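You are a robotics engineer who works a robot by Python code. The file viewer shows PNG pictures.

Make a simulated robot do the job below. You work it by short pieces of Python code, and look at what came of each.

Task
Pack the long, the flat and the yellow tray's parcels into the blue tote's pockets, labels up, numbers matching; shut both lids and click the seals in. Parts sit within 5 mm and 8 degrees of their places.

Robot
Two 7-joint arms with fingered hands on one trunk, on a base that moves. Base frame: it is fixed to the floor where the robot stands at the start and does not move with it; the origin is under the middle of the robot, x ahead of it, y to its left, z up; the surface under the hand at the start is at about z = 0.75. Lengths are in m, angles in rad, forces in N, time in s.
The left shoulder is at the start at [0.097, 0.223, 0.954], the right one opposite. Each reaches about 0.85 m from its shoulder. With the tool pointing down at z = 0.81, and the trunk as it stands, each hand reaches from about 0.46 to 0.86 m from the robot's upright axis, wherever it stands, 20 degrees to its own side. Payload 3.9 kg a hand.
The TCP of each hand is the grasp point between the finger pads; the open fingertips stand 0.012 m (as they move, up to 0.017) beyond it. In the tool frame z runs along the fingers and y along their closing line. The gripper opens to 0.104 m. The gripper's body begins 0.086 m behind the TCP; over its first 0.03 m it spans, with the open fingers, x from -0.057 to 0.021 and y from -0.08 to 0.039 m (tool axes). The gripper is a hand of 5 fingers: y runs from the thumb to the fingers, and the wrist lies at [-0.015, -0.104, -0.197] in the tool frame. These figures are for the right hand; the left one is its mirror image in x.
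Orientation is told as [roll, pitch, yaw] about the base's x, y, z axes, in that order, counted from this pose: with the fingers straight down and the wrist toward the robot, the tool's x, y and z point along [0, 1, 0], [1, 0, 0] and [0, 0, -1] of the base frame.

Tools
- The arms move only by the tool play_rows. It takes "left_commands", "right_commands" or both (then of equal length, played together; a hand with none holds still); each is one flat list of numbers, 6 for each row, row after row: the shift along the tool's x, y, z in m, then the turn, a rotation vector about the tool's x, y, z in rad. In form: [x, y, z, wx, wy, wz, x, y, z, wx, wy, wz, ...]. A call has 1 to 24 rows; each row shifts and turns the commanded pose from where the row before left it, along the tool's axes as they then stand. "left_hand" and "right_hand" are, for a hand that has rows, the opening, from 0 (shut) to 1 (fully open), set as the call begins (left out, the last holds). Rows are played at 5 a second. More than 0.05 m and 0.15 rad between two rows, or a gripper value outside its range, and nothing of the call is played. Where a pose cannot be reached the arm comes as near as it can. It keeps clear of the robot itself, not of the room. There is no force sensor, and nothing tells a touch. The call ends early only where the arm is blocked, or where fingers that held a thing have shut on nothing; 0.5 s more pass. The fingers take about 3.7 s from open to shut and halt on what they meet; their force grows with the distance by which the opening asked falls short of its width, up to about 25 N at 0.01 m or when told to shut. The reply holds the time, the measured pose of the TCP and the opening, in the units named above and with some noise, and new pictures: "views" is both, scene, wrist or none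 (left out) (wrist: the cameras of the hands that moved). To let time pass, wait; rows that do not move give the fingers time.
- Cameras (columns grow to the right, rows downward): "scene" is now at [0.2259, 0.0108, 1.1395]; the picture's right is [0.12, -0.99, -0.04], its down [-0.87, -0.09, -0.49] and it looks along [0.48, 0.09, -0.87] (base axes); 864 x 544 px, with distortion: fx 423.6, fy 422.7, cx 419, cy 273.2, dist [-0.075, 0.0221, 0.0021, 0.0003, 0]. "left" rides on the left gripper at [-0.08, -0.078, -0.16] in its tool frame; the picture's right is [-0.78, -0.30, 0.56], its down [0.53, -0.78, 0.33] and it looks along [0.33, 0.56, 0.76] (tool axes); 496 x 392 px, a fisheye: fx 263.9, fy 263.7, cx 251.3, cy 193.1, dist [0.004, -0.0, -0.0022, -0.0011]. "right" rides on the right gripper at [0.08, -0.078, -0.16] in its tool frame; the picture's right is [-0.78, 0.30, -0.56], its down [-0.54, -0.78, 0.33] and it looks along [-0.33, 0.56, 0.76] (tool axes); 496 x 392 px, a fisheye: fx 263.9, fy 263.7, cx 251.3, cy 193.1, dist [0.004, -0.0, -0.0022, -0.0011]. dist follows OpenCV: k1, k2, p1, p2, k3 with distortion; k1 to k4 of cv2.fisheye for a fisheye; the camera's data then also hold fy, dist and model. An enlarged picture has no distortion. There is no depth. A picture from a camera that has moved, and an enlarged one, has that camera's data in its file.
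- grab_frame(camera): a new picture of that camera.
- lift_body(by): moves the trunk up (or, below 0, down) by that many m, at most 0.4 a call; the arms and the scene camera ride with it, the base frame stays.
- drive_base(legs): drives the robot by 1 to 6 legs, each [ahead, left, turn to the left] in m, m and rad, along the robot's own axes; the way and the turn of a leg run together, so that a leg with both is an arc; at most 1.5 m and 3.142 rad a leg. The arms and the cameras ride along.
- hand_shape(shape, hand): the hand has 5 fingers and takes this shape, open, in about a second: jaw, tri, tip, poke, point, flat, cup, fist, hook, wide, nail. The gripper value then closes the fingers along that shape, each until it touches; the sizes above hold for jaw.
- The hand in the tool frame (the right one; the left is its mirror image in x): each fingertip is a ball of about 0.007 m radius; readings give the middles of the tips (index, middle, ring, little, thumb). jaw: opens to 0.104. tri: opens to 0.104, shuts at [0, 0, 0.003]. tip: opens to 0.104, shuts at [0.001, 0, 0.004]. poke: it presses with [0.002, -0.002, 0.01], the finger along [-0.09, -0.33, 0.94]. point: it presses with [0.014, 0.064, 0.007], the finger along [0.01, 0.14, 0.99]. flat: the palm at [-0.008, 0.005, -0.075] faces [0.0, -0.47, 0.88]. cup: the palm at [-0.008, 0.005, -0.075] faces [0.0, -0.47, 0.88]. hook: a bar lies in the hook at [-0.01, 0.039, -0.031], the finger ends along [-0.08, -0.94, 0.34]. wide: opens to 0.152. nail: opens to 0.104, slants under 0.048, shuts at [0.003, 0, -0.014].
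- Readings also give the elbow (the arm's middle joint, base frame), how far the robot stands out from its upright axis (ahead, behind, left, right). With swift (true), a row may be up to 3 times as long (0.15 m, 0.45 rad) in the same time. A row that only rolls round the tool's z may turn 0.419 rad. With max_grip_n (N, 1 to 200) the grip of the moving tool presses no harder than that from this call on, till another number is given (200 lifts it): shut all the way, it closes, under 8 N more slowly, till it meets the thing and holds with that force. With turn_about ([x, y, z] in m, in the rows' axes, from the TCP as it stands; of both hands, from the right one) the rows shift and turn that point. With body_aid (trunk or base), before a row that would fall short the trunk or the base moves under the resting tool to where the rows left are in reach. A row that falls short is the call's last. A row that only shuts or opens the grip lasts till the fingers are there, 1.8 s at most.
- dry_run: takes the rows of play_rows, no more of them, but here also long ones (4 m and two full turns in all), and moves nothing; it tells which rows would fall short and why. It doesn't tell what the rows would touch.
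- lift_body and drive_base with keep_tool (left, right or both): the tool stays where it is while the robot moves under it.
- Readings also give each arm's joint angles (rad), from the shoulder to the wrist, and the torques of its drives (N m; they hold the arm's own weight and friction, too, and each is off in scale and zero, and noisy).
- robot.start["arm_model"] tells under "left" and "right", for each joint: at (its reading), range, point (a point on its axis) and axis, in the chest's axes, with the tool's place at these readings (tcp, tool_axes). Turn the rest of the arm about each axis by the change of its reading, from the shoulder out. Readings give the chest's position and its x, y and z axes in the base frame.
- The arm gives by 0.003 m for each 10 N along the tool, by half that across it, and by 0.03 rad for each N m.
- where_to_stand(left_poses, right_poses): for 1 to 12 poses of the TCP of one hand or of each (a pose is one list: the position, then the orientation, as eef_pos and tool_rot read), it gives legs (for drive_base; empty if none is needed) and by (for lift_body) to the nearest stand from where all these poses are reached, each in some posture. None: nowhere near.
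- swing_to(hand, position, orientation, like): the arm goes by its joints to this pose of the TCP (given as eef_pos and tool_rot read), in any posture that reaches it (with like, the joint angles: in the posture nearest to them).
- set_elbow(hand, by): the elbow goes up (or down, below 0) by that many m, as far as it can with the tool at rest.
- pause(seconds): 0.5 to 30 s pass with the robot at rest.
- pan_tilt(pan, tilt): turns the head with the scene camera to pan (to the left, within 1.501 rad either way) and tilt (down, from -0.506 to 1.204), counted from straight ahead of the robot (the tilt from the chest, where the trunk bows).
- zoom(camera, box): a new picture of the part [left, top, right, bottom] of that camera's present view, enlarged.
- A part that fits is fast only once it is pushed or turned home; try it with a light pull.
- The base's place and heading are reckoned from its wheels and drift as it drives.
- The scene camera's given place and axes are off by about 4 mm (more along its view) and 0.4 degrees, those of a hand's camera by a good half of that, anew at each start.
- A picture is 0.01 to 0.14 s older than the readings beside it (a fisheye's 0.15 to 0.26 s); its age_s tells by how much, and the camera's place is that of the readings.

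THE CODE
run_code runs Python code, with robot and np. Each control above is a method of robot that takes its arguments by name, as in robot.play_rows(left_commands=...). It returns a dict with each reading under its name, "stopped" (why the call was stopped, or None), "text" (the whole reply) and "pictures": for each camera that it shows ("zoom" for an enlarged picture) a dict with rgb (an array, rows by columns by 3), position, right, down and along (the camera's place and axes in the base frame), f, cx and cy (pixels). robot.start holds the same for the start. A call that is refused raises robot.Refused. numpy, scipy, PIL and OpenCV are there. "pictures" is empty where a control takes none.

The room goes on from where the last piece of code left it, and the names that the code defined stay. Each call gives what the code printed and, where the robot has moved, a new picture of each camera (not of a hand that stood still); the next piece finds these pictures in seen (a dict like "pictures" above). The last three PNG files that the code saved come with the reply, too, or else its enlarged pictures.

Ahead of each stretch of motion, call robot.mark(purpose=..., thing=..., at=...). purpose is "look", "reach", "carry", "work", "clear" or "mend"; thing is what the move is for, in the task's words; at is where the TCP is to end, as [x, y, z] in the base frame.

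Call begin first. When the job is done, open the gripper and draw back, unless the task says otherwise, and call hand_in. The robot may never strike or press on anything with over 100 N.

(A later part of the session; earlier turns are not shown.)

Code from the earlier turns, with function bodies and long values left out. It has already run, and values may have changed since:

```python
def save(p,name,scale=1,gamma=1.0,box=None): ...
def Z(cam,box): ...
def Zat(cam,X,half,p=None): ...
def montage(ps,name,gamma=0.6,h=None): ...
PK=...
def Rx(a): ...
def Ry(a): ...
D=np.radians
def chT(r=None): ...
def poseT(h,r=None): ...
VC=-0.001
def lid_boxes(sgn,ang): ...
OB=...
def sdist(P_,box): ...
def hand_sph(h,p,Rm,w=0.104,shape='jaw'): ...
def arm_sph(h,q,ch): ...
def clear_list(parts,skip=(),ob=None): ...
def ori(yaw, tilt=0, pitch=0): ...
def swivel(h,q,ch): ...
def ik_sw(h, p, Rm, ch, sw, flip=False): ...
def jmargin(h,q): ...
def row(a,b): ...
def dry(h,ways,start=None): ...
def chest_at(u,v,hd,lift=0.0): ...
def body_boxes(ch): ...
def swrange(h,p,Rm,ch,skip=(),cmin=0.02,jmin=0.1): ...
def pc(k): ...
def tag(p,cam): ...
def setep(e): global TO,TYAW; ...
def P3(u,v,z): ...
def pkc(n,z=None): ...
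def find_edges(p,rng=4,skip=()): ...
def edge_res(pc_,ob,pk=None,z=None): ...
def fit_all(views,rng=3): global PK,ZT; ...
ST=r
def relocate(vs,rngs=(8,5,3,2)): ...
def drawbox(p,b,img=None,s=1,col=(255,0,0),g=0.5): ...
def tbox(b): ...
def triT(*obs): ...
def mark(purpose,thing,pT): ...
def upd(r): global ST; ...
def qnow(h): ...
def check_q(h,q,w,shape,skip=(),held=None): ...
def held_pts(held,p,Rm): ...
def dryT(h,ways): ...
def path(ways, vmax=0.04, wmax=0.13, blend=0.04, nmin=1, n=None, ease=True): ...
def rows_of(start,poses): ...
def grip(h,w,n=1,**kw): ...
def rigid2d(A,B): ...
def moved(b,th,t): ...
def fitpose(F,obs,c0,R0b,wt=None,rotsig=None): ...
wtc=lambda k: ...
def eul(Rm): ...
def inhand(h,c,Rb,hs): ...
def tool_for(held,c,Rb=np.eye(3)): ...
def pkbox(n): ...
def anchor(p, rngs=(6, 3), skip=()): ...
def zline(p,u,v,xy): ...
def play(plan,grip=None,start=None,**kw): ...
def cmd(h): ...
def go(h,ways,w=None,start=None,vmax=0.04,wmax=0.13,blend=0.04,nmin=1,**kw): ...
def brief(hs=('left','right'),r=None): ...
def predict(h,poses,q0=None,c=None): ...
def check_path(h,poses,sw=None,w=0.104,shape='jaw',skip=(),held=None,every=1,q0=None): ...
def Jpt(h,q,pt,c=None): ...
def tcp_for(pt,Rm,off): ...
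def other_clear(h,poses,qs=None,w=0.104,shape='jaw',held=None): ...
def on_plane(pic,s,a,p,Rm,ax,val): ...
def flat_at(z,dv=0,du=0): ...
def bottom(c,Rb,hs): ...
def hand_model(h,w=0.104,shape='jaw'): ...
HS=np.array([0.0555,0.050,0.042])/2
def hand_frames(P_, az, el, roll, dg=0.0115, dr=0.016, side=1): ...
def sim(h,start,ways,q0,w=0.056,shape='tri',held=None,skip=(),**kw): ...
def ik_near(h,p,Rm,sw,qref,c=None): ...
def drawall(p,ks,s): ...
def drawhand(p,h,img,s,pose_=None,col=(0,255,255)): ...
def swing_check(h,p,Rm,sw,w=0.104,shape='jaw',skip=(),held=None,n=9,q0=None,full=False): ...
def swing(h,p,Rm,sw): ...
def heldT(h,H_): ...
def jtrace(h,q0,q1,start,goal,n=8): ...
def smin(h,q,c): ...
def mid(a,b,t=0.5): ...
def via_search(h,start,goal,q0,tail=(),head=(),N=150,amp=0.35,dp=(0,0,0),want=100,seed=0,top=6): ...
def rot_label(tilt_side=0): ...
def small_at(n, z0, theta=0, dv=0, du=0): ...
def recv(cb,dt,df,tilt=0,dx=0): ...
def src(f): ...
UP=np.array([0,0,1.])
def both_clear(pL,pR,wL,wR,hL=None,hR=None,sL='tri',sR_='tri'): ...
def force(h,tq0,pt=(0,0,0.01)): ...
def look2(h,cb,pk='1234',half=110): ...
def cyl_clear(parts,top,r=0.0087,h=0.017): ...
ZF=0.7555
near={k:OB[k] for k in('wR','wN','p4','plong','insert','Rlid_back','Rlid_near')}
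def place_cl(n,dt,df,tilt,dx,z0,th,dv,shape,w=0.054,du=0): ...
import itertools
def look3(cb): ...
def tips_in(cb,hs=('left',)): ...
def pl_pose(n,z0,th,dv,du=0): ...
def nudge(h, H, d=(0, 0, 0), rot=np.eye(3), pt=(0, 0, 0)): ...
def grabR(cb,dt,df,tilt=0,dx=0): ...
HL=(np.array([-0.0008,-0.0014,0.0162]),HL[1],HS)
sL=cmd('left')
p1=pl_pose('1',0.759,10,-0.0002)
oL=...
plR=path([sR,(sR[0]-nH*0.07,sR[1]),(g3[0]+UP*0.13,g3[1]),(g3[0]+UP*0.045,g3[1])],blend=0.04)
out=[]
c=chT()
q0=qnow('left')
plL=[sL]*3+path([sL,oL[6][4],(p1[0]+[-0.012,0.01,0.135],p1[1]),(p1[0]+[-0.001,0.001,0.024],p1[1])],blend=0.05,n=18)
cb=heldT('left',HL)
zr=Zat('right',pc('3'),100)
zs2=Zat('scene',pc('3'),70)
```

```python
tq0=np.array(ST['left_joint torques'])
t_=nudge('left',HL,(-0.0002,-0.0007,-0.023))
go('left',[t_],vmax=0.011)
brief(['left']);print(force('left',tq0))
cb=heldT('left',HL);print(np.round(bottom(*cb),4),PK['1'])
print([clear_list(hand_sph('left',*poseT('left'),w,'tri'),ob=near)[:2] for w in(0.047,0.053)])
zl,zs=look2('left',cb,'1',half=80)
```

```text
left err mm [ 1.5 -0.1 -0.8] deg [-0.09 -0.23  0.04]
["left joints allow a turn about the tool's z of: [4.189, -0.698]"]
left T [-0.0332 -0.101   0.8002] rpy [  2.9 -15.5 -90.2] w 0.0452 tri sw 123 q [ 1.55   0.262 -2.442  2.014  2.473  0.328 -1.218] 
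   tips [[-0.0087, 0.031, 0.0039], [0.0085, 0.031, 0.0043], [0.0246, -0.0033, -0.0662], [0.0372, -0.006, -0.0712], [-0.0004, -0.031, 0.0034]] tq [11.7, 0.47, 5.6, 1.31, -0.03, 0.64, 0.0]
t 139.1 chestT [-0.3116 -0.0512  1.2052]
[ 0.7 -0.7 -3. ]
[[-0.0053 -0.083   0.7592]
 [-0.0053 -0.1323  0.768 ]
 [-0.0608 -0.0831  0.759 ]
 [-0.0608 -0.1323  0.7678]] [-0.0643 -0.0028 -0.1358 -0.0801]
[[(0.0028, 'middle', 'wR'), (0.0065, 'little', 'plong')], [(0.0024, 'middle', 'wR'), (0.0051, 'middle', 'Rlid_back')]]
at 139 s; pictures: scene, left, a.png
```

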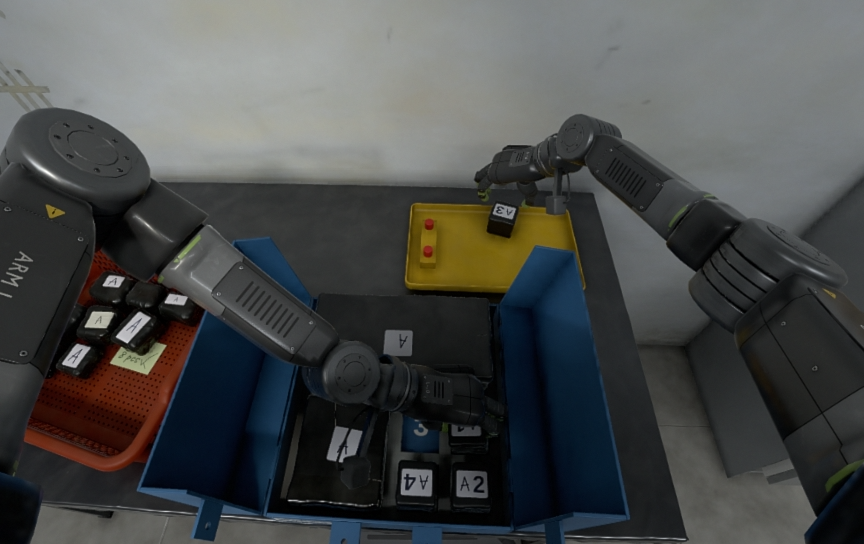

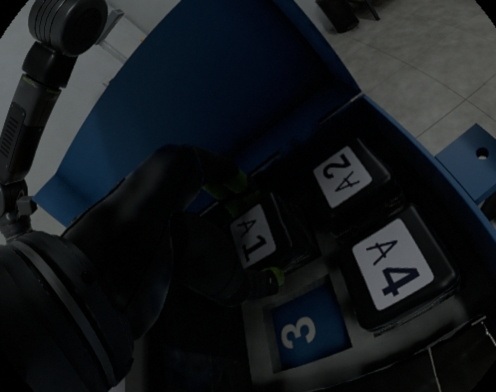

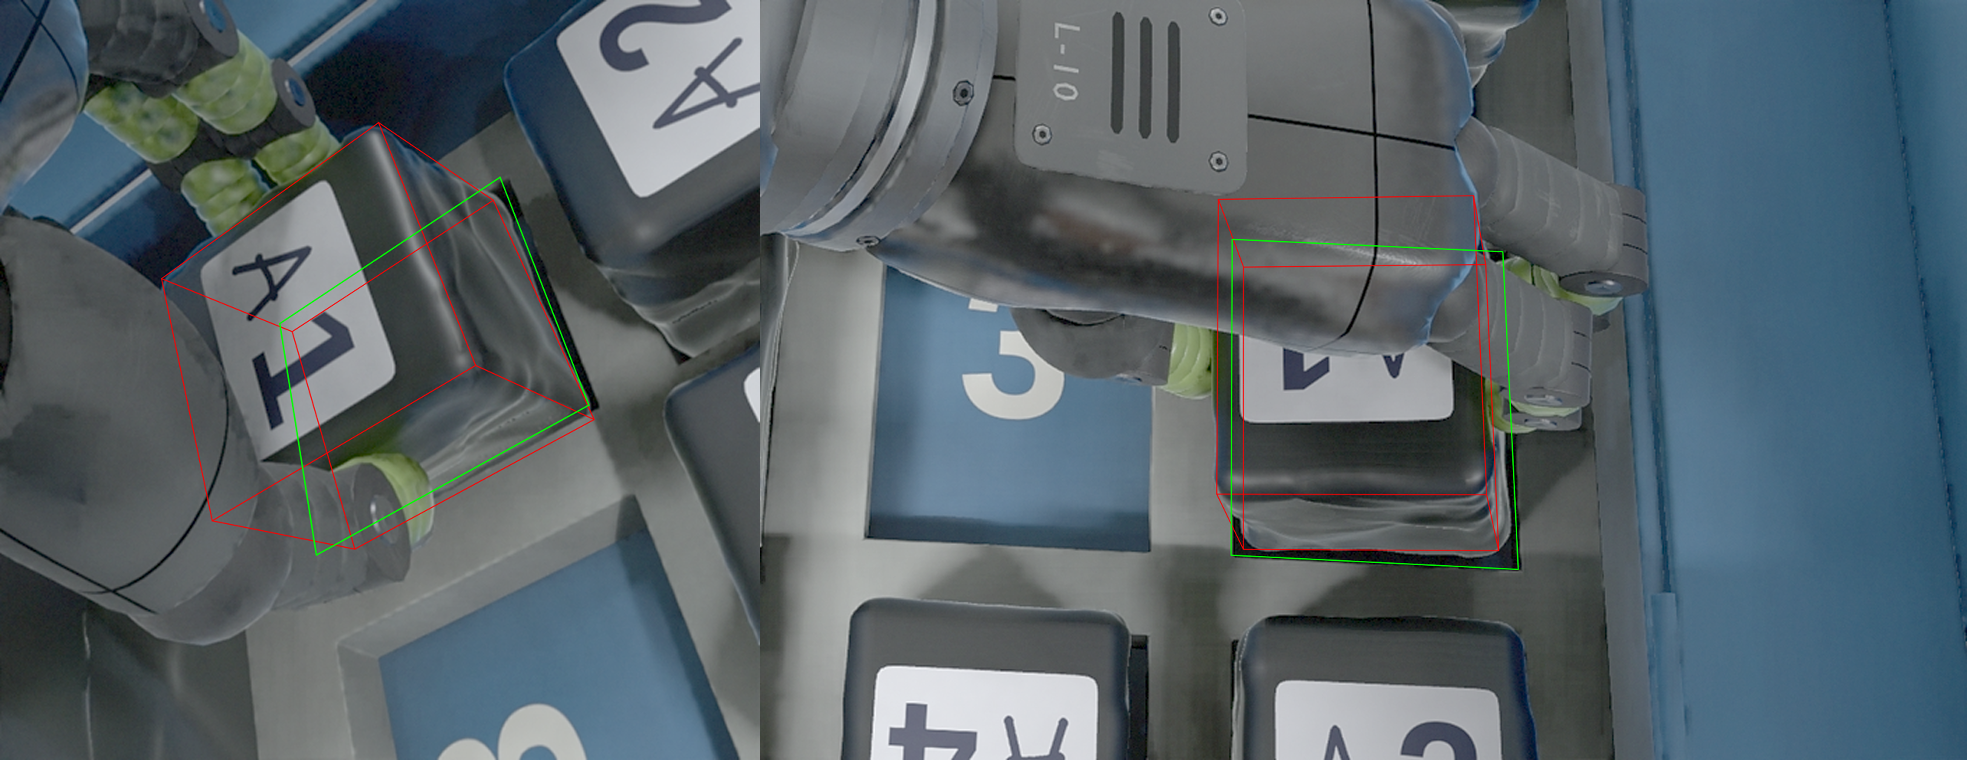

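```python
mark('clear','parcel 1',cmd('left')[0]+UP*0.1)
grip('left',0.054)
brief(['left']);print(force('left',tq0))
OB['p1']=(pkc('1',ZF+HS[2]),np.eye(3),HS)
zl,zs=look2('left',OB['p1'],'1',half=80)
zL=Z('scene',(100,220,420,544));zR=Z('scene',(420,220,740,544))
montage([drawall(zL,[k for k in OB if k.startswith('Llid')],2),drawall(zR,[k for k in OB if k.startswith('Rlid')],2)],'b.png',gamma=1,h=960)
print(zL['rgb'].shape)
```

```text
left T [-0.0332 -0.1008  0.8002] rpy [  2.8 -15.4 -90.3] w 0.0542 tri sw 123 q [ 1.552  0.26  -2.443  2.016  2.475  0.328 -1.218] 
   tips [[-0.0096, 0.0348, 0.0042], [0.0075, 0.0335, 0.0036], [0.0246, -0.0033, -0.0662], [0.0372, -0.006, -0.0712], [0.0, -0.0347, 0.0026]] tq [11.97, 0.31, 6.21, 1.63, -0.07, 0.64, -0.03]
t 140.1 chestT [-0.3115 -0.0511  1.2052]
[ 0.5 -1.  -1.5]
(544, 864, 3)
at 140 s; pictures: scene, left, a.png
```

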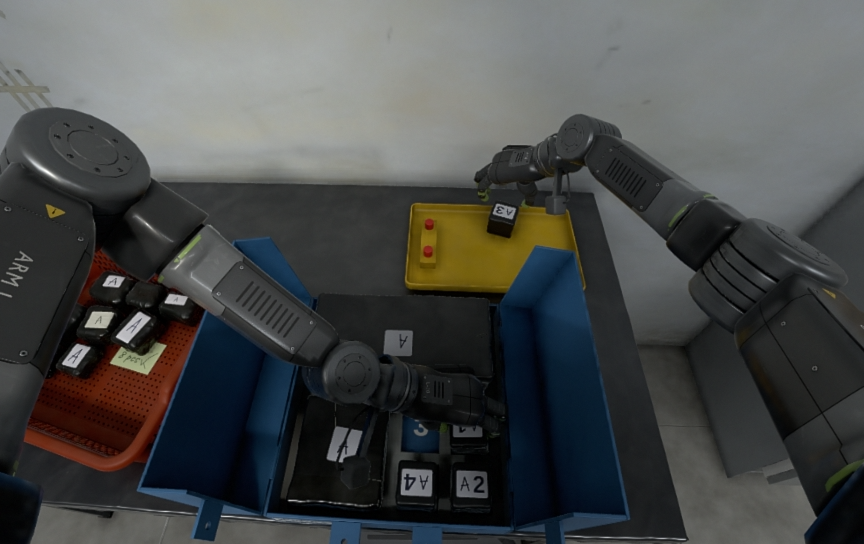

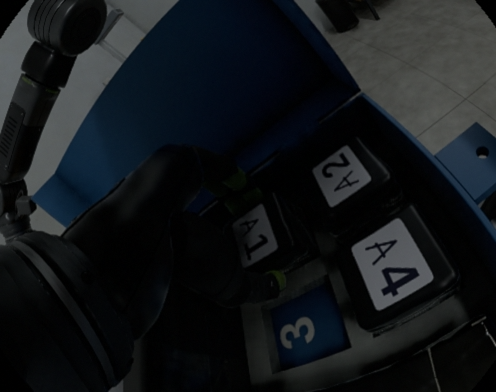

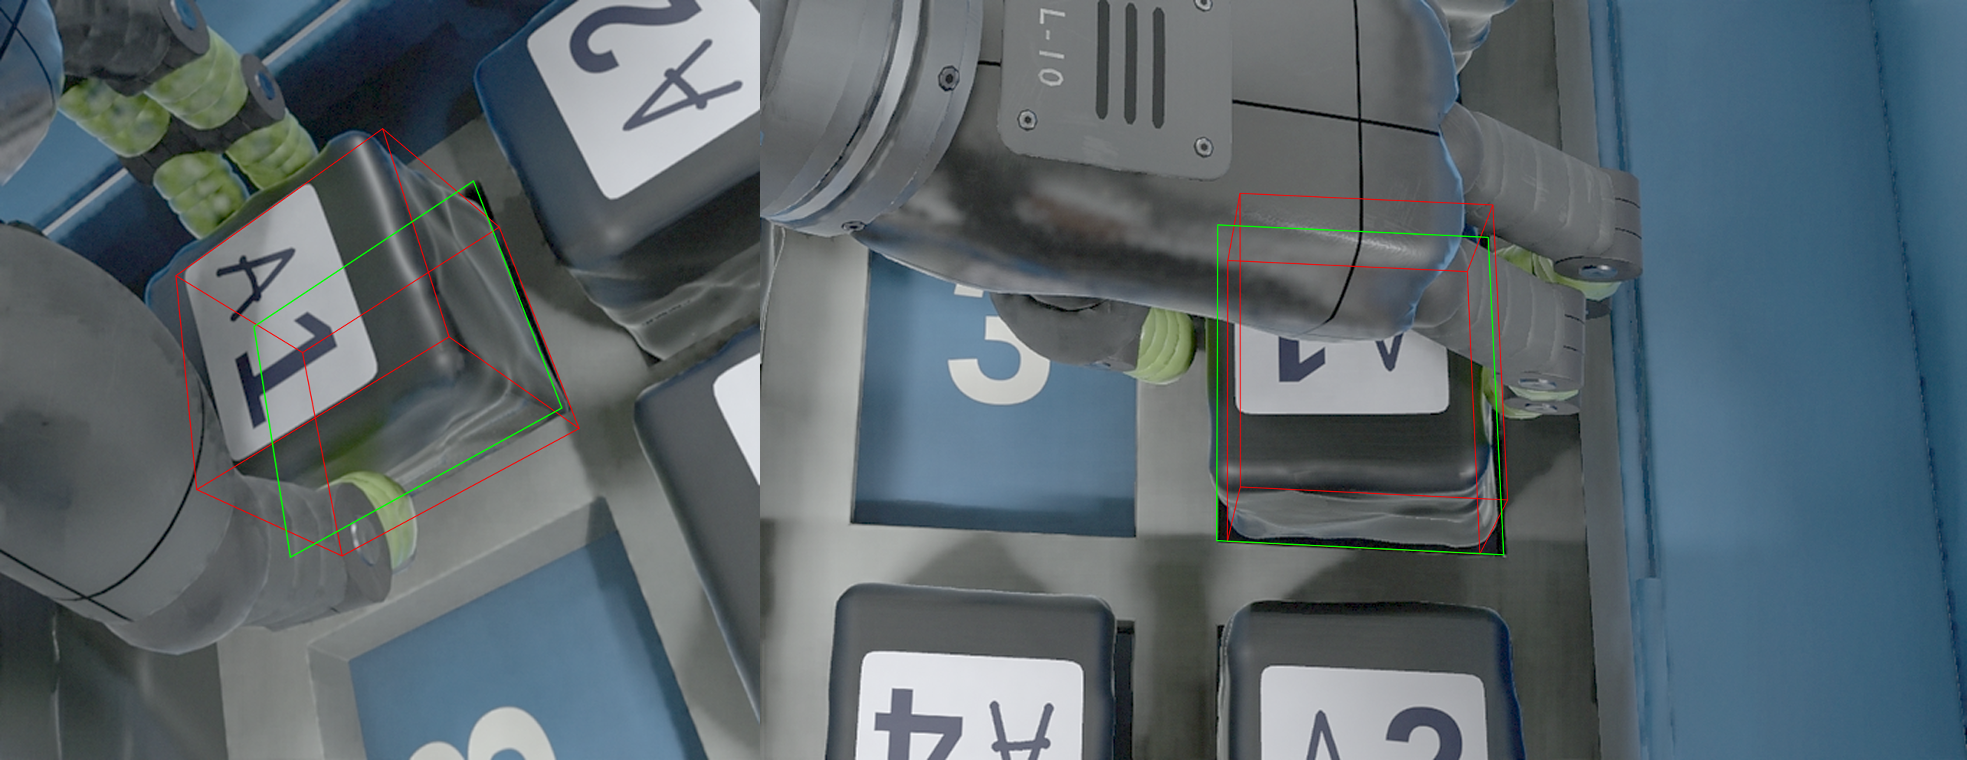

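```python
save(drawall(zL,[k for k in OB if k.startswith('Llid')],2),'a.png');save(drawall(zR,[k for k in OB if k.startswith('Rlid')],2),'b.png')
def lidpt(sgn,al,u,L,d): return np.array([u,VC+sgn*0.156,0.812])+Rx(-sgn*D(al))@np.array([0,-sgn*L,d])
def ob_lid(sgn,al,ob=None): return {**(ob or OB),**lid_boxes(sgn,D(al))}
def feas(h,p,Rm,ob,ch=None):
    ch=ch or chT();out=[];bb=body_boxes(ch)
    for sw in range(20,150,10):
        q=ik_sw(h,p,Rm,ch,sw)
        if q is None:return 'unreach'
        A=arm_sph(h,q,ch)
        if jmargin(h,q)>0.12 and clear_list(A,ob=ob)[0][0]>0.02 and clear_list({'f':A['fore']},ob=bb)[0][0]>0.01:out.append(sw)
    return ('%3d-%3d'%(min(out),max(out)) if out else '  none ')+' %.2f'%q[3]
for u_ in (-0.02,0.04,0.10):
  for tl in (0,-20):
    print('u',u_,'tilt',tl)
    for al,pts in((100,(-20,0,20)),(70,(-30,-10,10)),(40,(-45,-30,-15)),(8,(-60,-45,-30))):
        print('  ',al,' | '.join('%d: %s'%(pt,feas('left',lidpt(1,al,u_,0.14,0.055),ori(-90,tl,pt),ob_lid(1,al))) for pt in pts))
```

```text
u -0.02 tilt 0
   100 -20:  60-100 2.29 | 0:  50-100 2.17 | 20:  40-100 1.99
   70 -30:  70-120 2.35 | -10:  50-110 2.33 | 10:  40-100 2.24
   40 -45:  80-140 2.20 | -30:  60-130 2.29 | -15:  50-120 2.33
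   8 -60:  90-140 1.87 | -45:  70-140 2.03 | -30:  60-140 2.15
u -0.02 tilt -20
   100 -20:  70-110 2.04 | 0:  60-110 1.93 | 20:  50-110 1.77
   70 -30:  70-120 2.11 | -10:  60-110 2.08 | 10:  50-110 2.00
   40 -45:  80-140 1.98 | -30:  60-130 2.05 | -15:  50-120 2.09
   8 -60:  80-140 1.68 | -45:  70-140 1.82 | -30:  60-130 1.93
u 0.04 tilt 0
   100 -20:  60-110 2.08 | 0:  40-110 1.97 | 20:  40-110 1.80
   70 -30:  70-120 2.13 | -10:  50-110 2.12 | 10:  40-110 2.03
   40 -45:  80-140 1.99 | -30:  60-130 2.08 | -15:  50-120 2.12
   8 -60:  90-140 1.68 | -45:  70-140 1.84 | -30:  50-140 1.96
u 0.04 tilt -20
   100 -20:  70-120 1.81 | 0:  60-120 1.70 | 20:  50-110 1.54
   70 -30:  70-130 1.87 | -10:  60-120 1.85 | 10:  50-110 1.77
   40 -45:  80-140 1.75 | -30:  70-130 1.82 | -15:  50-130 1.85
   8 -60:  90-140 1.45 | -45:  70-140 1.60 | -30:  60-130 1.70
u 0.1 tilt 0
   100 -20:  50-120 1.85 | 0:  40-110 1.74 | 20:  40-110 1.58
   70 -30:  60-130 1.90 | -10:  50-120 1.88 | 10:  30-110 1.80
   40 -45:  80-140 1.77 | -30:  60-130 1.85 | -15:  50-130 1.88
   8 -60:  90-140 1.45 | -45:  70-140 1.61 | -30:  50-140 1.73
u 0.1 tilt -20
   100 -20:  70-120 1.55 | 0:  60-120 1.44 | 20:  60-100 1.27
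   70 -30:  70-130 1.60 | -10:  60-120 1.58 | 10:  50-110 1.50
   40 -45:  80-140 1.49 | -30:  70-130 1.56 | -15:  50-130 1.59
   8 -60:  90-140 1.17 | -45:  70-140 1.33 | -30:  60-130 1.44
at 140 s; pictures: a.png, b.png
```

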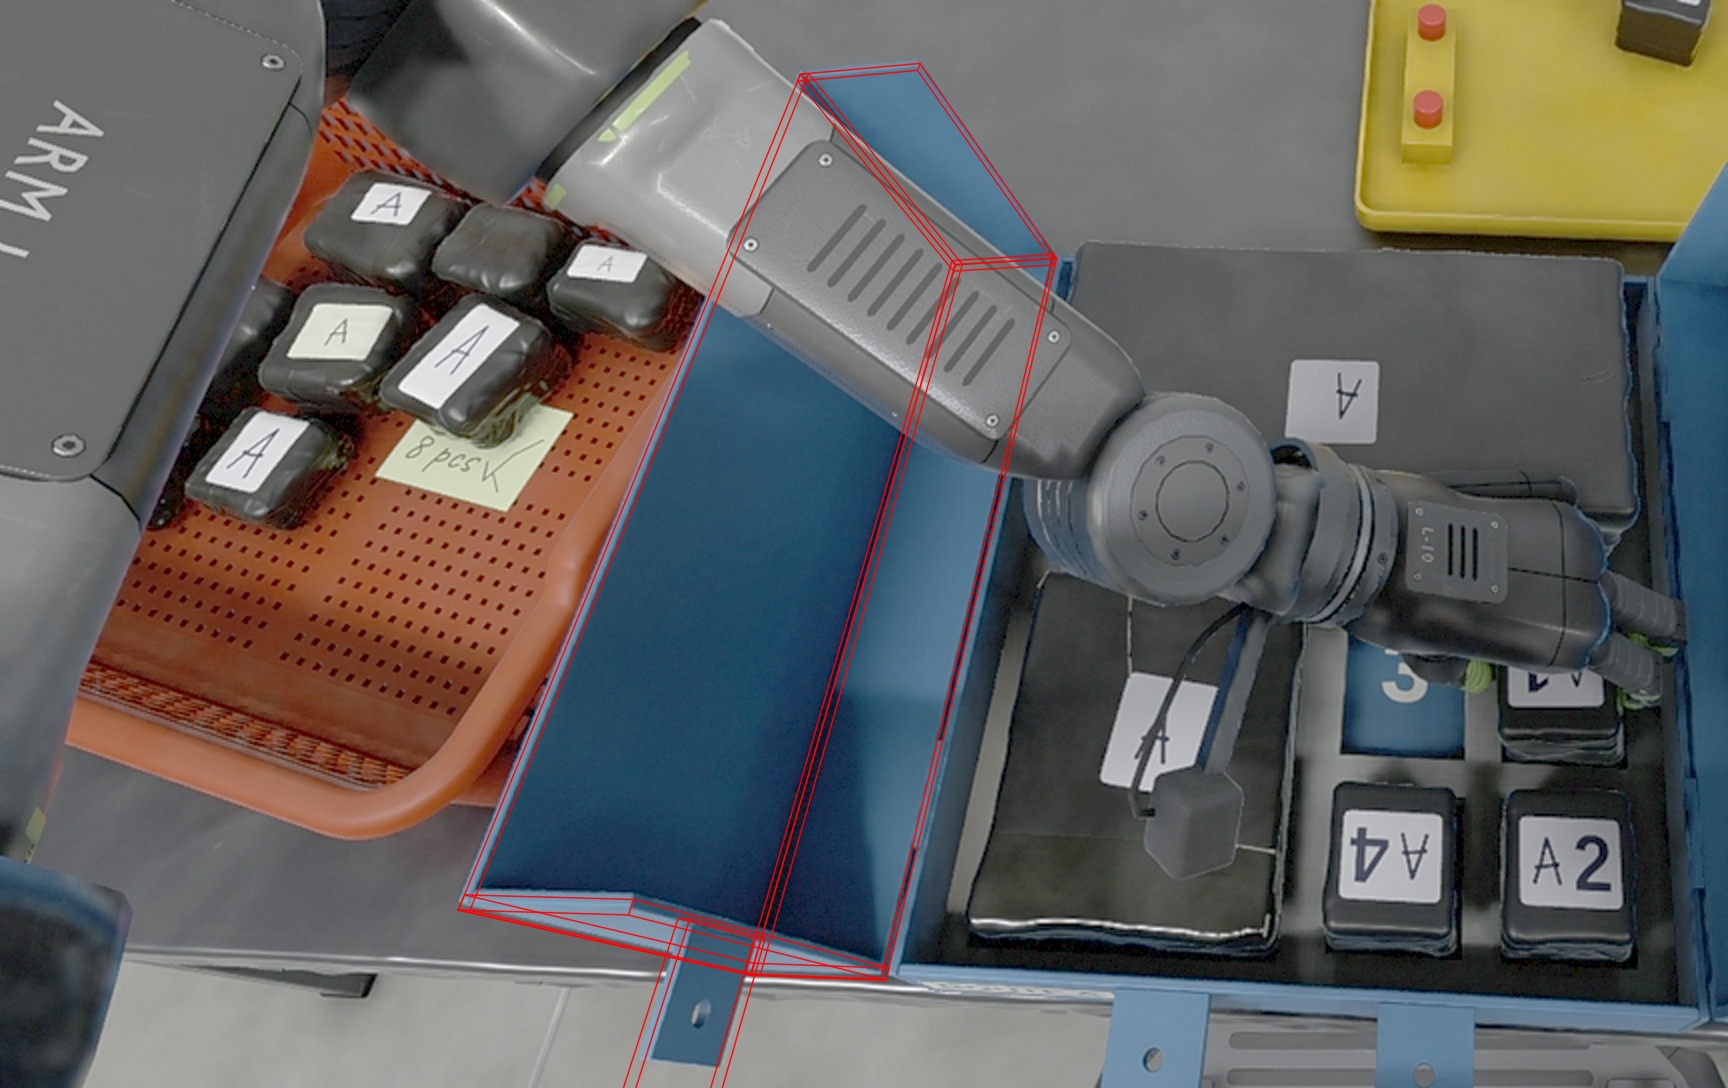

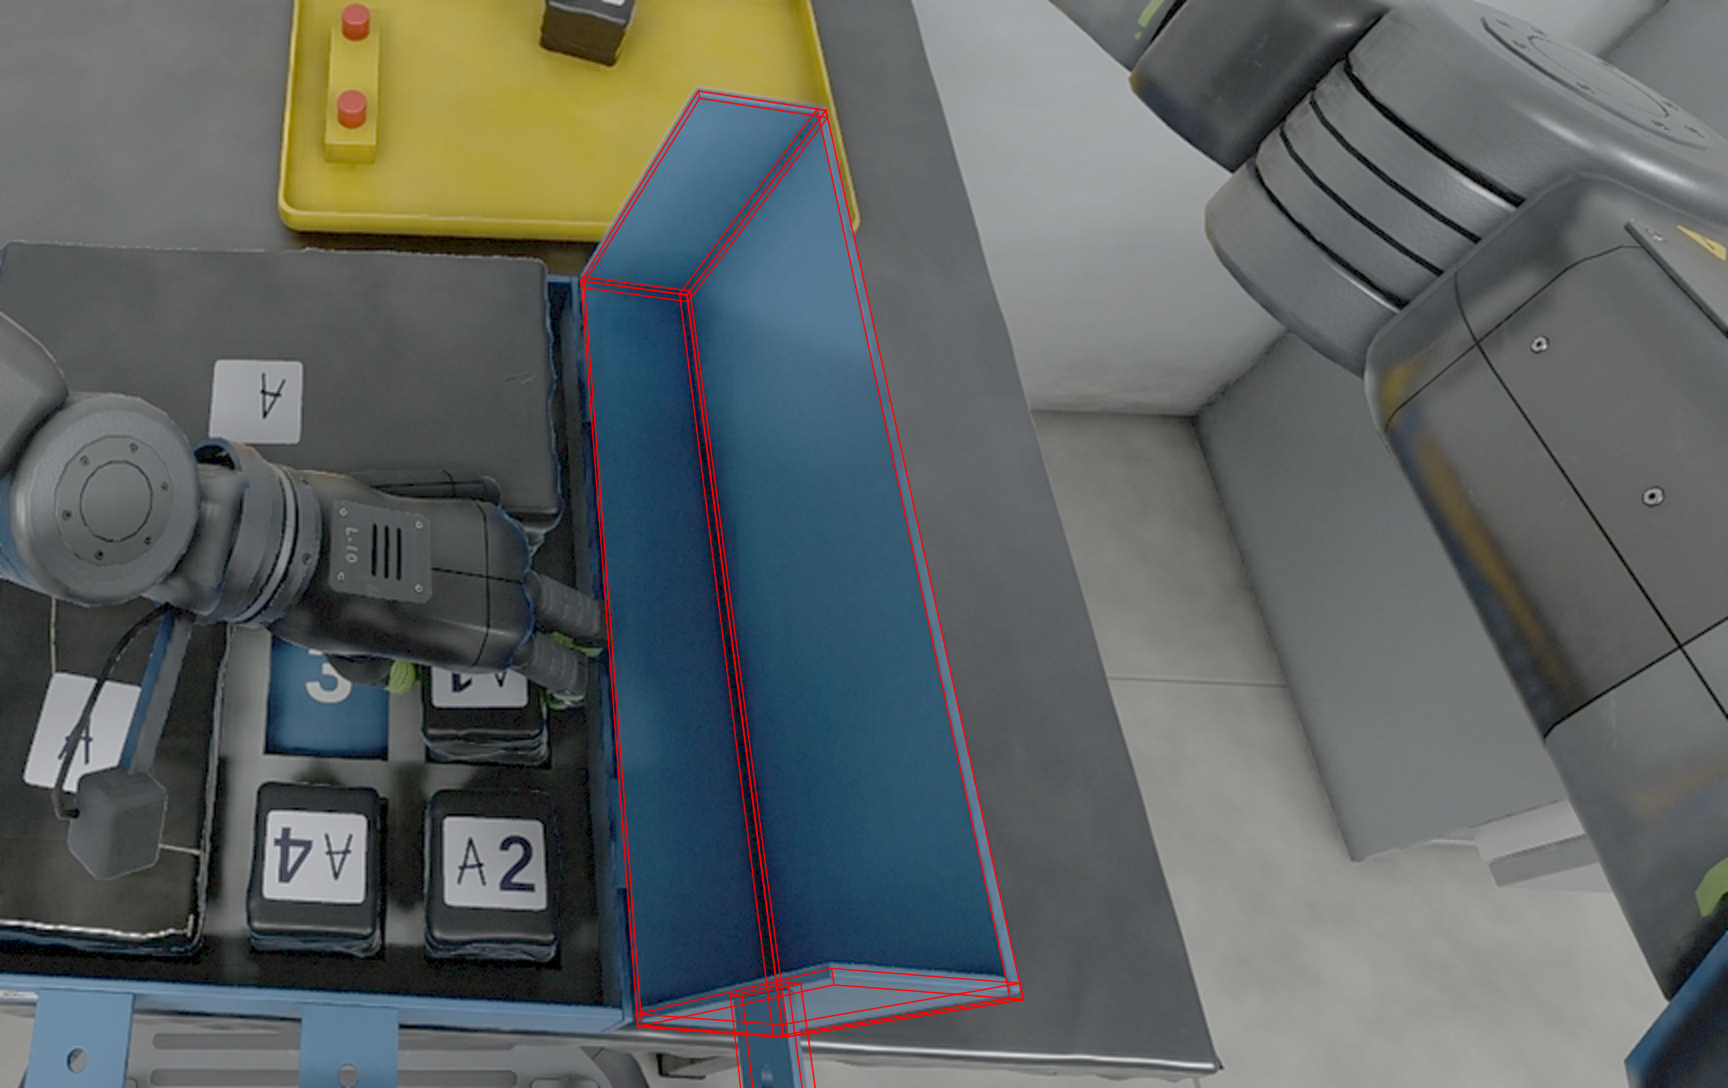

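```python
HND={1:'left',-1:'right'};LN={1:'Llid_top',-1:'Rlid_top'}
def cage(sgn,al,pt,w,u=0.0,e=0.012,share=0.5,yaw=0,tilt=0):
    # hand pose with the lid's top plate between thumb and fingers; e: finger tips' depth from the edge
    h=HND[sgn];Rm=ori(-90*sgn+yaw,tilt,pt);B=lid_boxes(sgn,D(al))[LN[sgn]];nrm=B[1][:,2]
    p=lidpt(sgn,al,u,0.155-e,0.053-0.0073)-Rm@np.array([0,w/2+0.007,0.0035])
    def cl(p):
        hs=hand_sph(h,p,Rm,w,'tri');f=lambda k:float((sdist(hs[k][:,:3],B)-hs[k][:,3]).min())
        return min(f('index'),f('middle')),f('thumb'),min(f('ring'),f('little'),f('palm'))
    for i in range(6):
        a,b,c=cl(p);p=p+nrm*(a-share*(a+b))
    return p,Rm,np.round(cl(p),4)
obR=ob_lid(1,0)
for w in (0.018,0.024):
  for pt in (-20,-30,-40):
    print('w',w,'pitch',pt)
    for al in (30,12,9,6):
        p,Rm,c=cage(-1,al,pt,w,e=0.008,share=0)
        print('    ',al,np.round(p,4),c,clear_list(hand_sph('right',p,Rm,w,'tri'),skip=[k for k in OB if k.startswith('Rlid')],ob=obR)[:2])
```

```text
w 0.018 pitch -20
     30 [-0.     -0.0664  0.9338] [0.     0.0069 0.0148] [(0.0591, 'middle', 'Llid_top'), (0.0606, 'middle', 'plong')]
     12 [-0.     -0.0362  0.8945] [-0.     -0.0021  0.0124] [(0.0107, 'middle', 'Llid_top'), (0.022, 'middle', 'plong')]
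     9 [-0.     -0.0325  0.8869] [-0.     -0.004   0.0118] [(0.0024, 'middle', 'Llid_top'), (0.0148, 'middle', 'plong')]
     6 [-0.     -0.0292  0.879 ] [-0.     -0.0061  0.0113] [(-0.0056, 'middle', 'Llid_top'), (0.0079, 'middle', 'plong')]
w 0.018 pitch -30
     30 [-0.     -0.0647  0.9361] [-0.     0.01   0.016] [(0.0564, 'middle', 'Llid_top'), (0.058, 'middle', 'plong')]
     12 [-0.     -0.0348  0.8983] [0.     0.0039 0.0142] [(0.0092, 'middle', 'Llid_top'), (0.0209, 'middle', 'plong')]
     9 [-0.     -0.031   0.8908] [0.     0.0023 0.0137] [(0.0011, 'middle', 'Llid_top'), (0.0138, 'middle', 'plong')]
     6 [-0.     -0.0276  0.883 ] [-0.      0.0005  0.0132] [(-0.0068, 'middle', 'Llid_top'), (0.0069, 'middle', 'plong')]
w 0.018 pitch -40
     30 [-0.     -0.0626  0.938 ] [-0.      0.0122  0.0177] [(0.0518, 'middle', 'Llid_top'), (0.055, 'middle', 'plong')]
     12 [-0.     -0.0327  0.9002] [-0.      0.0076  0.015 ] [(0.0066, 'middle', 'Llid_top'), (0.018, 'middle', 'plong')]
     9 [-0.     -0.029   0.8931] [-0.      0.0066  0.0147] [(-0.0014, 'middle', 'Llid_top'), (0.0114, 'middle', 'plong')]
     6 [-0.     -0.0256  0.8858] [0.     0.0055 0.0145] [(-0.009, 'middle', 'Llid_top'), (0.0052, 'middle', 'plong')]
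w 0.024 pitch -20
     30 [-0.     -0.0692  0.9349] [-0.      0.0115  0.0142] [(0.0594, 'middle', 'Llid_top'), (0.0606, 'middle', 'plong')]
     12 [-0.     -0.039   0.8952] [-0.      0.0007  0.0114] [(0.0105, 'middle', 'Llid_top'), (0.0216, 'middle', 'plong')]
     9 [-0.     -0.0352  0.8875] [-0.     -0.0015  0.0109] [(0.0023, 'middle', 'Llid_top'), (0.0144, 'middle', 'plong')]
     6 [-0.     -0.0319  0.8796] [-0.     -0.0038  0.0104] [(-0.0057, 'middle', 'Llid_top'), (0.0076, 'middle', 'plong')]
w 0.024 pitch -30
     30 [-0.     -0.0672  0.9376] [-0.      0.0152  0.0155] [(0.0567, 'middle', 'Llid_top'), (0.0583, 'middle', 'plong')]
     12 [-0.     -0.0374  0.8995] [0.     0.0076 0.0132] [(0.0092, 'middle', 'Llid_top'), (0.0209, 'middle', 'plong')]
     9 [-0.     -0.0336  0.892 ] [-0.      0.0057  0.0127] [(0.001, 'middle', 'Llid_top'), (0.0138, 'middle', 'plong')]
     6 [-0.     -0.0302  0.8841] [-0.      0.0036  0.0122] [(-0.007, 'middle', 'Llid_top'), (0.0068, 'middle', 'plong')]
w 0.024 pitch -40
     30 [-0.     -0.0648  0.94  ] [-0.      0.0179  0.017 ] [(0.0524, 'middle', 'Llid_top'), (0.0553, 'middle', 'plong')]
     12 [-0.     -0.035   0.9022] [-0.      0.0124  0.0145] [(0.0068, 'middle', 'Llid_top'), (0.0182, 'middle', 'plong')]
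     9 [-0.     -0.0313  0.895 ] [-0.      0.0111  0.0141] [(-0.0012, 'middle', 'Llid_top'), (0.0116, 'middle', 'plong')]
     6 [-0.     -0.0279  0.8877] [0.     0.0098 0.0137] [(-0.0088, 'middle', 'Llid_top'), (0.0054, 'middle', 'plong')]
at 140 s; pictures: none, as the robot has not moved
```

```python
WC=0.022
def lid_arc(sgn,u,a_end,p0=5,p1_=-30,n=13):
    out=[]
    for al in np.linspace(100,a_end,n):
        t=(100-al)/(100-a_end)
        out.append(cage(sgn,al,p0+(p1_-p0)*t,WC,u=u,e=0.016-0.005*t,share=float(np.interp(al,(20,45,65,90,100),(0,0.3,0.8,0.8,0.5))))[:2])
    return out
arcL=lid_arc(1,-0.02,2)
dirL=lidpt(1,100,0,1,0)-lidpt(1,100,0,0,0)
preL=(arcL[0][0]+dirL*0.05,arcL[0][1])
sL=cmd('left');print(np.round(preL[0],3))
up1=(sL[0]+[-0.004,0.002,0.04],sL[1]);up2=(sL[0]+[-0.01,0.05,0.16],sL[1])
over=(preL[0]+[0,-0.07,0.025],preL[1])
pl=path([sL,up1,up2,over,preL],blend=0.04);qs=predict('left',pl);print(np.round(qs[::2],2))
q=check_path('left',pl,None,0.054,'tri',skip=('p1',),every=2)
q=sim('left',preL,arcL,q,WC)
for sw in (60,70,80,90,100):print(sw,np.round(ik_sw('left',*preL,chT(),sw),2),np.round(ik_sw('left',*arcL[6],chT(),sw),2),np.round(ik_sw('left',*arcL[-1],chT(),sw),2))
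print([j['range'] for j in robot.start['arm_model']['left']['joints']] if 'joints' in robot.start['arm_model']['left'] else robot.start['arm_model']['left'].keys())
```

```text
[-0.02   0.242  0.994]
[[ 1.6   0.26 -2.44  2.06  2.5   0.33 -1.21]
 [ 1.82  0.33 -2.45  2.24  2.58  0.31 -1.19]
 [ 2.04  0.48 -2.45  2.38  2.61  0.18 -1.15]
 [ 2.22  0.74 -2.54  2.42  2.57 -0.1  -1.17]
 [ 2.35  1.05 -2.56  2.38  2.36 -0.48 -1.04]
 [ 2.46  1.31 -2.56  2.28  2.29 -0.86 -1.07]
 [ 2.49  1.52 -2.56  2.16  2.23 -1.11 -1.19]]
0 [-0.036 -0.1    0.816] sw 124 j0.12 (0.013, 'little', 'plong') (0.0752, 'fore', 'plong')  body 0.073
2 [-0.041 -0.081  0.885] sw 128 j0.12 (0.0524, 'middle', 'plong') (0.1258, 'fore', 'Llid_top')  body 0.055
4 [-0.043 -0.048  0.951] sw 129 j0.11 (0.0947, 'thumb', 'plong') (0.1511, 'fore', 'Llid_top')  body 0.053
6 [-0.037  0.021  0.979] sw 127 j0.02 (0.1168, 'thumb', 'plong') (0.1527, 'fore', 'Llid_top')  body 0.069
8 [-0.029  0.093  0.998] sw 116 j0.00 (0.0988, 'thumb', 'Llid_top') (0.1673, 'fore', 'Llid_top')  body 0.114
10 [-0.021  0.166  1.013] sw 104 j0.00 (0.0537, 'thumb', 'Llid_top') (0.1947, 'fore', 'Llid_top')  body 0.171
12 [-0.02   0.232  0.997] sw 95 j0.00 (0.0392, 'thumb', 'Llid_top') (0.2022, 'fore', 'Llid_top')  body 0.193
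13 [-0.02   0.242  0.994] sw 94 j0.00 (0.0384, 'index', 'Llid_top') (0.2038, 'fore', 'Llid_top')  body 0.198
   left n9 sw 94->148 jmin 0.00 dq 0.31 arm 0.152 body 0.081 err 0.000 (-0.0075, 'thumb', 'Llid_top') [ 2.12 -0.01 -2.52  2.14  1.59 -0.41  0.27]
60 [ 0.12  1.09  0.12  2.14  1.91 -1.62 -0.96] [ 0.74  0.84 -0.73  2.35  1.43 -1.62 -0.37] [ 0.9   0.44 -1.26  2.14  1.04 -1.75 -0.1 ]
70 [ 0.09  1.24  0.06  2.14  1.99 -1.47 -1.02] [ 0.93  0.95 -0.96  2.35  1.48 -1.46 -0.35] [ 1.06  0.48 -1.42  2.14  1.12 -1.61 -0.02]
80 [ 0.07  1.39 -0.02  2.14  2.07 -1.33 -1.09] [ 1.18  1.02 -1.24  2.35  1.54 -1.29 -0.34] [ 1.23  0.49 -1.59  2.14  1.19 -1.46  0.04]
90 [ 0.32  1.53 -0.36  2.14  2.17 -1.2  -1.17] [ 1.47  1.04 -1.58  2.35  1.59 -1.13 -0.34] [ 1.39  0.47 -1.76  2.14  1.26 -1.31  0.1 ]
100 [ 2.91  1.46 -3.04  2.14  2.29 -1.07 -1.28] [ 1.77  1.02 -1.92  2.35  1.65 -0.96 -0.35] [ 1.55  0.43 -1.92  2.14  1.32 -1.16  0.14]
dict_keys(['at', 'range', 'point', 'axis', 'slides', 'tcp', 'tool_axes'])
at 140 s; pictures: none, as the robot has not moved
```

```python
print(np.round(robot.start['arm_model']['left']['range'],2).tolist())
def lid_arc(sgn,u,a_end,p0=5,p1_=-30,n=13,yaw=0,tilt=0):
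    out=[]
    for al in np.linspace(100,a_end,n):
        t=(100-al)/(100-a_end)
        out.append(cage(sgn,al,p0+(p1_-p0)*t,WC,u=u,e=0.016-0.005*t,share=float(np.interp(al,(20,45,65,90,100),(0,0.3,0.8,0.8,0.5))),yaw=yaw,tilt=tilt)[:2])
    return out
for u_,p0,tl in itertools.product((0.03,0.08),(-15,5),(0,12)):
    arc=lid_arc(1,u_,8,p0=p0,tilt=tl,n=7);pre=(arc[0][0]+dirL*0.045,arc[0][1]);over=(pre[0]+[-0.02,-0.07,0.015],pre[1])
    print(u_,p0,tl)
    q=sim('left',sL,[up1,up2,over,pre],qnow('left'),0.054,skip=('p1',));sim('left',pre,arc,q,WC,skip=[k for k in OB if k.startswith('Llid')])
```

```text
[[-1.15, 2.97], [-0.4, 2.57], [-2.57, 2.57], [0.03, 2.51], [-2.86, 2.86], [-2.01, 2.01], [-3.0, 3.0]]
0.03 -15 0
   left n14 sw 123->112 jmin 0.00 dq 0.28 arm 0.075 body 0.053 err 0.000 (0.0131, 'little', 'plong') [ 2.43  1.11 -2.57  2.1   2.11 -1.   -0.99]
   left n9 sw 112->143 jmin 0.00 dq 0.16 arm 0.170 body 0.131 err 0.000 (0.0088, 'middle', 'plong') [ 2.09  0.11 -2.47  2.01  1.85 -0.53 -0.11]
0.03 -15 12
   left n14 sw 123->105 jmin 0.00 dq 1.09 arm 0.075 body 0.053 err 0.000 (0.0131, 'little', 'plong') [ 2.49  1.27 -2.57  2.24  1.87 -0.95 -0.95]
   left n9 sw 105->131 jmin 0.00 dq 0.22 arm 0.168 body 0.098 err 0.000 (0.009, 'index', 'plong') [ 2.    0.22 -2.34  2.15  1.3  -0.72  0.24]
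0.03 5 0
   left n14 sw 123->107 jmin 0.00 dq 0.18 arm 0.075 body 0.053 err 0.000 (0.0131, 'little', 'plong') [ 2.36  1.3  -2.56  1.98  2.41 -1.01 -1.38]
   left n8 sw 107->152 jmin 0.00 dq 0.27 arm 0.153 body 0.131 err 0.000 (0.0088, 'middle', 'plong') [ 2.17  0.   -2.57  2.01  2.03 -0.4  -0.22]
0.03 5 12
   left n14 sw 123->97 jmin 0.00 dq 0.27 arm 0.075 body 0.053 err 0.000 (0.0131, 'little', 'plong') [ 2.45  1.5  -2.57  2.11  2.19 -0.94 -1.35]
   left n8 sw 97->138 jmin 0.00 dq 0.43 arm 0.152 body 0.098 err 0.000 (0.009, 'index', 'plong') [ 2.06  0.15 -2.41  2.15  1.31 -0.62  0.28]
0.08 -15 0
   left n14 sw 123->120 jmin 0.00 dq 0.17 arm 0.076 body 0.053 err 0.000 (0.0133, 'little', 'plong') [ 2.36  0.95 -2.57  1.91  2.27 -0.95 -1.13]
   left n9 sw 120->147 jmin 0.00 dq 0.14 arm 0.170 body 0.181 err 0.000 (0.0092, 'middle', 'plong') [ 2.09  0.06 -2.53  1.82  2.15 -0.53 -0.43]
0.08 -15 12
   left n14 sw 123->114 jmin 0.00 dq 0.39 arm 0.076 body 0.053 err 0.000 (0.0133, 'little', 'plong') [ 2.42  1.09 -2.57  2.07  2.03 -0.84 -1.08]
   left n9 sw 114->145 jmin 0.00 dq 0.18 arm 0.168 body 0.148 err 0.000 (0.0094, 'index', 'plong') [ 2.1   0.09 -2.49  1.98  1.57 -0.5   0.01]
0.08 5 0
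   left n14 sw 123->115 jmin 0.04 dq 0.17 arm 0.076 body 0.053 err 0.000 (0.0133, 'little', 'plong') [ 2.25  1.12 -2.53  1.79  2.58 -0.99 -1.51]
   left n8 sw 115->150 jmin 0.00 dq 0.23 arm 0.153 body 0.181 err 0.000 (0.0092, 'middle', 'plong') [ 2.11  0.03 -2.57  1.82  2.23 -0.5  -0.49]
0.08 5 12
   left n14 sw 123->108 jmin 0.00 dq 0.16 arm 0.076 body 0.053 err 0.000 (0.0133, 'little', 'plong') [ 2.33  1.27 -2.54  1.95  2.41 -0.84 -1.51]
   left n8 sw 108->151 jmin 0.00 dq 0.35 arm 0.152 body 0.148 err 0.000 (0.0094, 'index', 'plong') [ 2.15  0.02 -2.56  1.98  1.63 -0.4   0.  ]
at 140 s; pictures: none, as the robot has not moved
```

```python
up2=(sL[0]+[-0.005,0.04,0.19],sL[1])
qu=sim('left',sL,[up1,up2],qnow('left'),0.054,skip=('p1',))
for u_,p0 in ((0.03,-5),(0.06,-5),(0.06,-15)):
    arc=lid_arc(1,u_,6,p0=p0,n=7);pre=(arc[0][0]+dirL*0.075,arc[0][1]);print(u_,p0)
    for sw in (65,80,95):
        q=swing_check('left',*pre,sw,WC,'tri',q0=qu);sim('left',pre,arc,q,WC,skip=[k for k in OB if k.startswith('Llid')])
```

```text
left n7 sw 123->130 jmin 0.12 dq 0.11 arm 0.074 body 0.055 err 0.000 (0.0127, 'index', 'wR') [ 2.16  0.47 -2.39  2.4   2.69  0.13 -1.09]
0.03 -5
left goal q [ 0.7   1.16 -0.41  2.03  1.86 -1.64 -0.86] margin 0.37 (0.0536, 'index', 'Llid_top') at 20 body 0.055 other 0.135
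   left n9 sw 65->56 jmin 0.21 dq 0.18 arm 0.014 body 0.131 err 0.000 (0.0036, 'middle', 'plong') [ 0.89  0.4  -1.12  2.    1.05 -1.8  -0.26]
left goal q [ 1.13  1.33 -0.97  2.03  1.99 -1.42 -0.94] margin 0.48 (0.0536, 'index', 'Llid_top') at 20 body 0.055 other 0.165
   left n9 sw 80->74 jmin 0.34 dq 0.21 arm 0.074 body 0.131 err 0.000 (0.0036, 'middle', 'plong') [ 1.16  0.47 -1.42  2.    1.22 -1.56 -0.14]
left goal q [ 2.08  1.34 -2.05  2.03  2.15 -1.22 -1.05] margin 0.48 (0.0537, 'middle', 'Llid_top') at 20 body 0.055 other 0.193
   left n9 sw 95->120 jmin 0.34 dq 0.22 arm 0.160 body 0.131 err 0.000 (0.0036, 'middle', 'plong') [ 1.85  0.32 -2.19  2.    1.59 -0.86 -0.02]
0.06 -5
left goal q [ 0.85  1.11 -0.56  1.92  1.84 -1.64 -0.89] margin 0.37 (0.0536, 'index', 'Llid_top') at 20 body 0.055 other 0.142
   left n9 sw 65->60 jmin 0.27 dq 0.17 arm 0.030 body 0.161 err 0.000 (0.0038, 'middle', 'plong') [ 0.97  0.4  -1.16  1.89  1.1  -1.74 -0.31]
left goal q [ 1.25  1.25 -1.1   1.92  1.99 -1.43 -0.97] margin 0.58 (0.0536, 'index', 'Llid_top') at 20 body 0.055 other 0.171
   left n9 sw 80->79 jmin 0.46 dq 0.19 arm 0.094 body 0.161 err 0.000 (0.0038, 'middle', 'plong') [ 1.25  0.46 -1.49  1.89  1.28 -1.47 -0.2 ]
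left goal q [ 1.94  1.27 -1.92  1.92  2.15 -1.23 -1.08] margin 0.59 (0.0537, 'index', 'Llid_top') at 20 body 0.055 other 0.193
   left n9 sw 95->116 jmin 0.45 dq 0.20 arm 0.160 body 0.161 err 0.000 (0.0038, 'middle', 'plong') [ 1.78  0.35 -2.11  1.89  1.61 -0.94 -0.14]
0.06 -15
left goal q [ 0.97  1.06 -0.67  1.97  1.72 -1.73 -0.78] margin 0.27 (0.0534, 'index', 'Llid_top') at 20 body 0.055 other 0.146
   left n9 sw 65->60 jmin 0.25 dq 0.14 arm 0.032 body 0.161 err 0.000 (0.0038, 'middle', 'plong') [ 0.98  0.4  -1.17  1.89  1.1  -1.73 -0.31]
left goal q [ 1.37  1.19 -1.18  1.97  1.85 -1.51 -0.83] margin 0.49 (0.0534, 'index', 'Llid_top') at 20 body 0.055 other 0.172
   left n9 sw 80->80 jmin 0.46 dq 0.15 arm 0.097 body 0.161 err 0.000 (0.0038, 'middle', 'plong') [ 1.27  0.46 -1.51  1.89  1.29 -1.46 -0.2 ]
left goal q [ 1.95  1.2  -1.88  1.97  2.   -1.3  -0.91] margin 0.54 (0.0534, 'index', 'Llid_top') at 20 body 0.055 other 0.193
   left n9 sw 95->111 jmin 0.46 dq 0.16 arm 0.163 body 0.161 err 0.000 (0.0038, 'middle', 'plong') [ 1.71  0.38 -2.03  1.89  1.57 -1.02 -0.13]
at 140 s; pictures: none, as the robot has not moved
```

```python
UL=0.06
arcL=lid_arc(1,UL,6.5,p0=-5);preL=(arcL[0][0]+dirL*0.07,arcL[0][1])
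up2=(sL[0]+[-0.005,0.03,0.165],sL[1])
mark('clear','parcel 1',preL[0])
go('left',[up1,up2],vmax=0.035,blend=0.02)
q=swing_check('left',*preL,85,0.054,'tri')
try:
    swing('left',*preL,85)
except robot.Refused as e: print('REFUSED',e)
brief(['left'])
z4=Zat('scene',pkc('4')+[0.03,-0.03,0],100);img=drawall(z4,['p4','p2','p1','pflat'],2)
for n in '1234':img=drawbox(z4,pkbox(n),img,s=2,col=(0,255,0))
save(img,'b.png',0.8)
```

```text
left err mm [-1.2 -0.3 -0.8] deg [ 0.08 -0.17 -0.38]
["left joints allow a turn about the tool's z of: [3.665, -0.349]"]
left goal q [ 1.44  1.28 -1.34  1.93  2.03 -1.35 -1.  ] margin 0.59 (0.0513, 'index', 'Llid_top') at 20 body 0.053 other 0.169
left swing err mm [ 0.2  0.6 -0.1] dq [-0.04  0.    0.06  0.01 -0.01 -0.02  0.02]
left T [0.0602 0.2466 1.0162] rpy [ -0.1   5.1 -89.9] w 0.0544 tri sw 84 q [ 1.4    1.278 -1.281  1.934  2.014 -1.372 -0.984] 
   tips [[-0.0086, 0.0347, 0.0038], [0.0076, 0.0348, 0.0045], [0.0254, -0.0066, -0.0545], [0.0362, -0.0082, -0.0622], [0.0, -0.0347, 0.0026]] tq [9.23, 1.73, 7.9, -0.17, 0.61, 0.5, 0.0]
t 144.9 chestT [-0.312  -0.0504  1.2047]
at 145 s; pictures: scene, left, b.png
```

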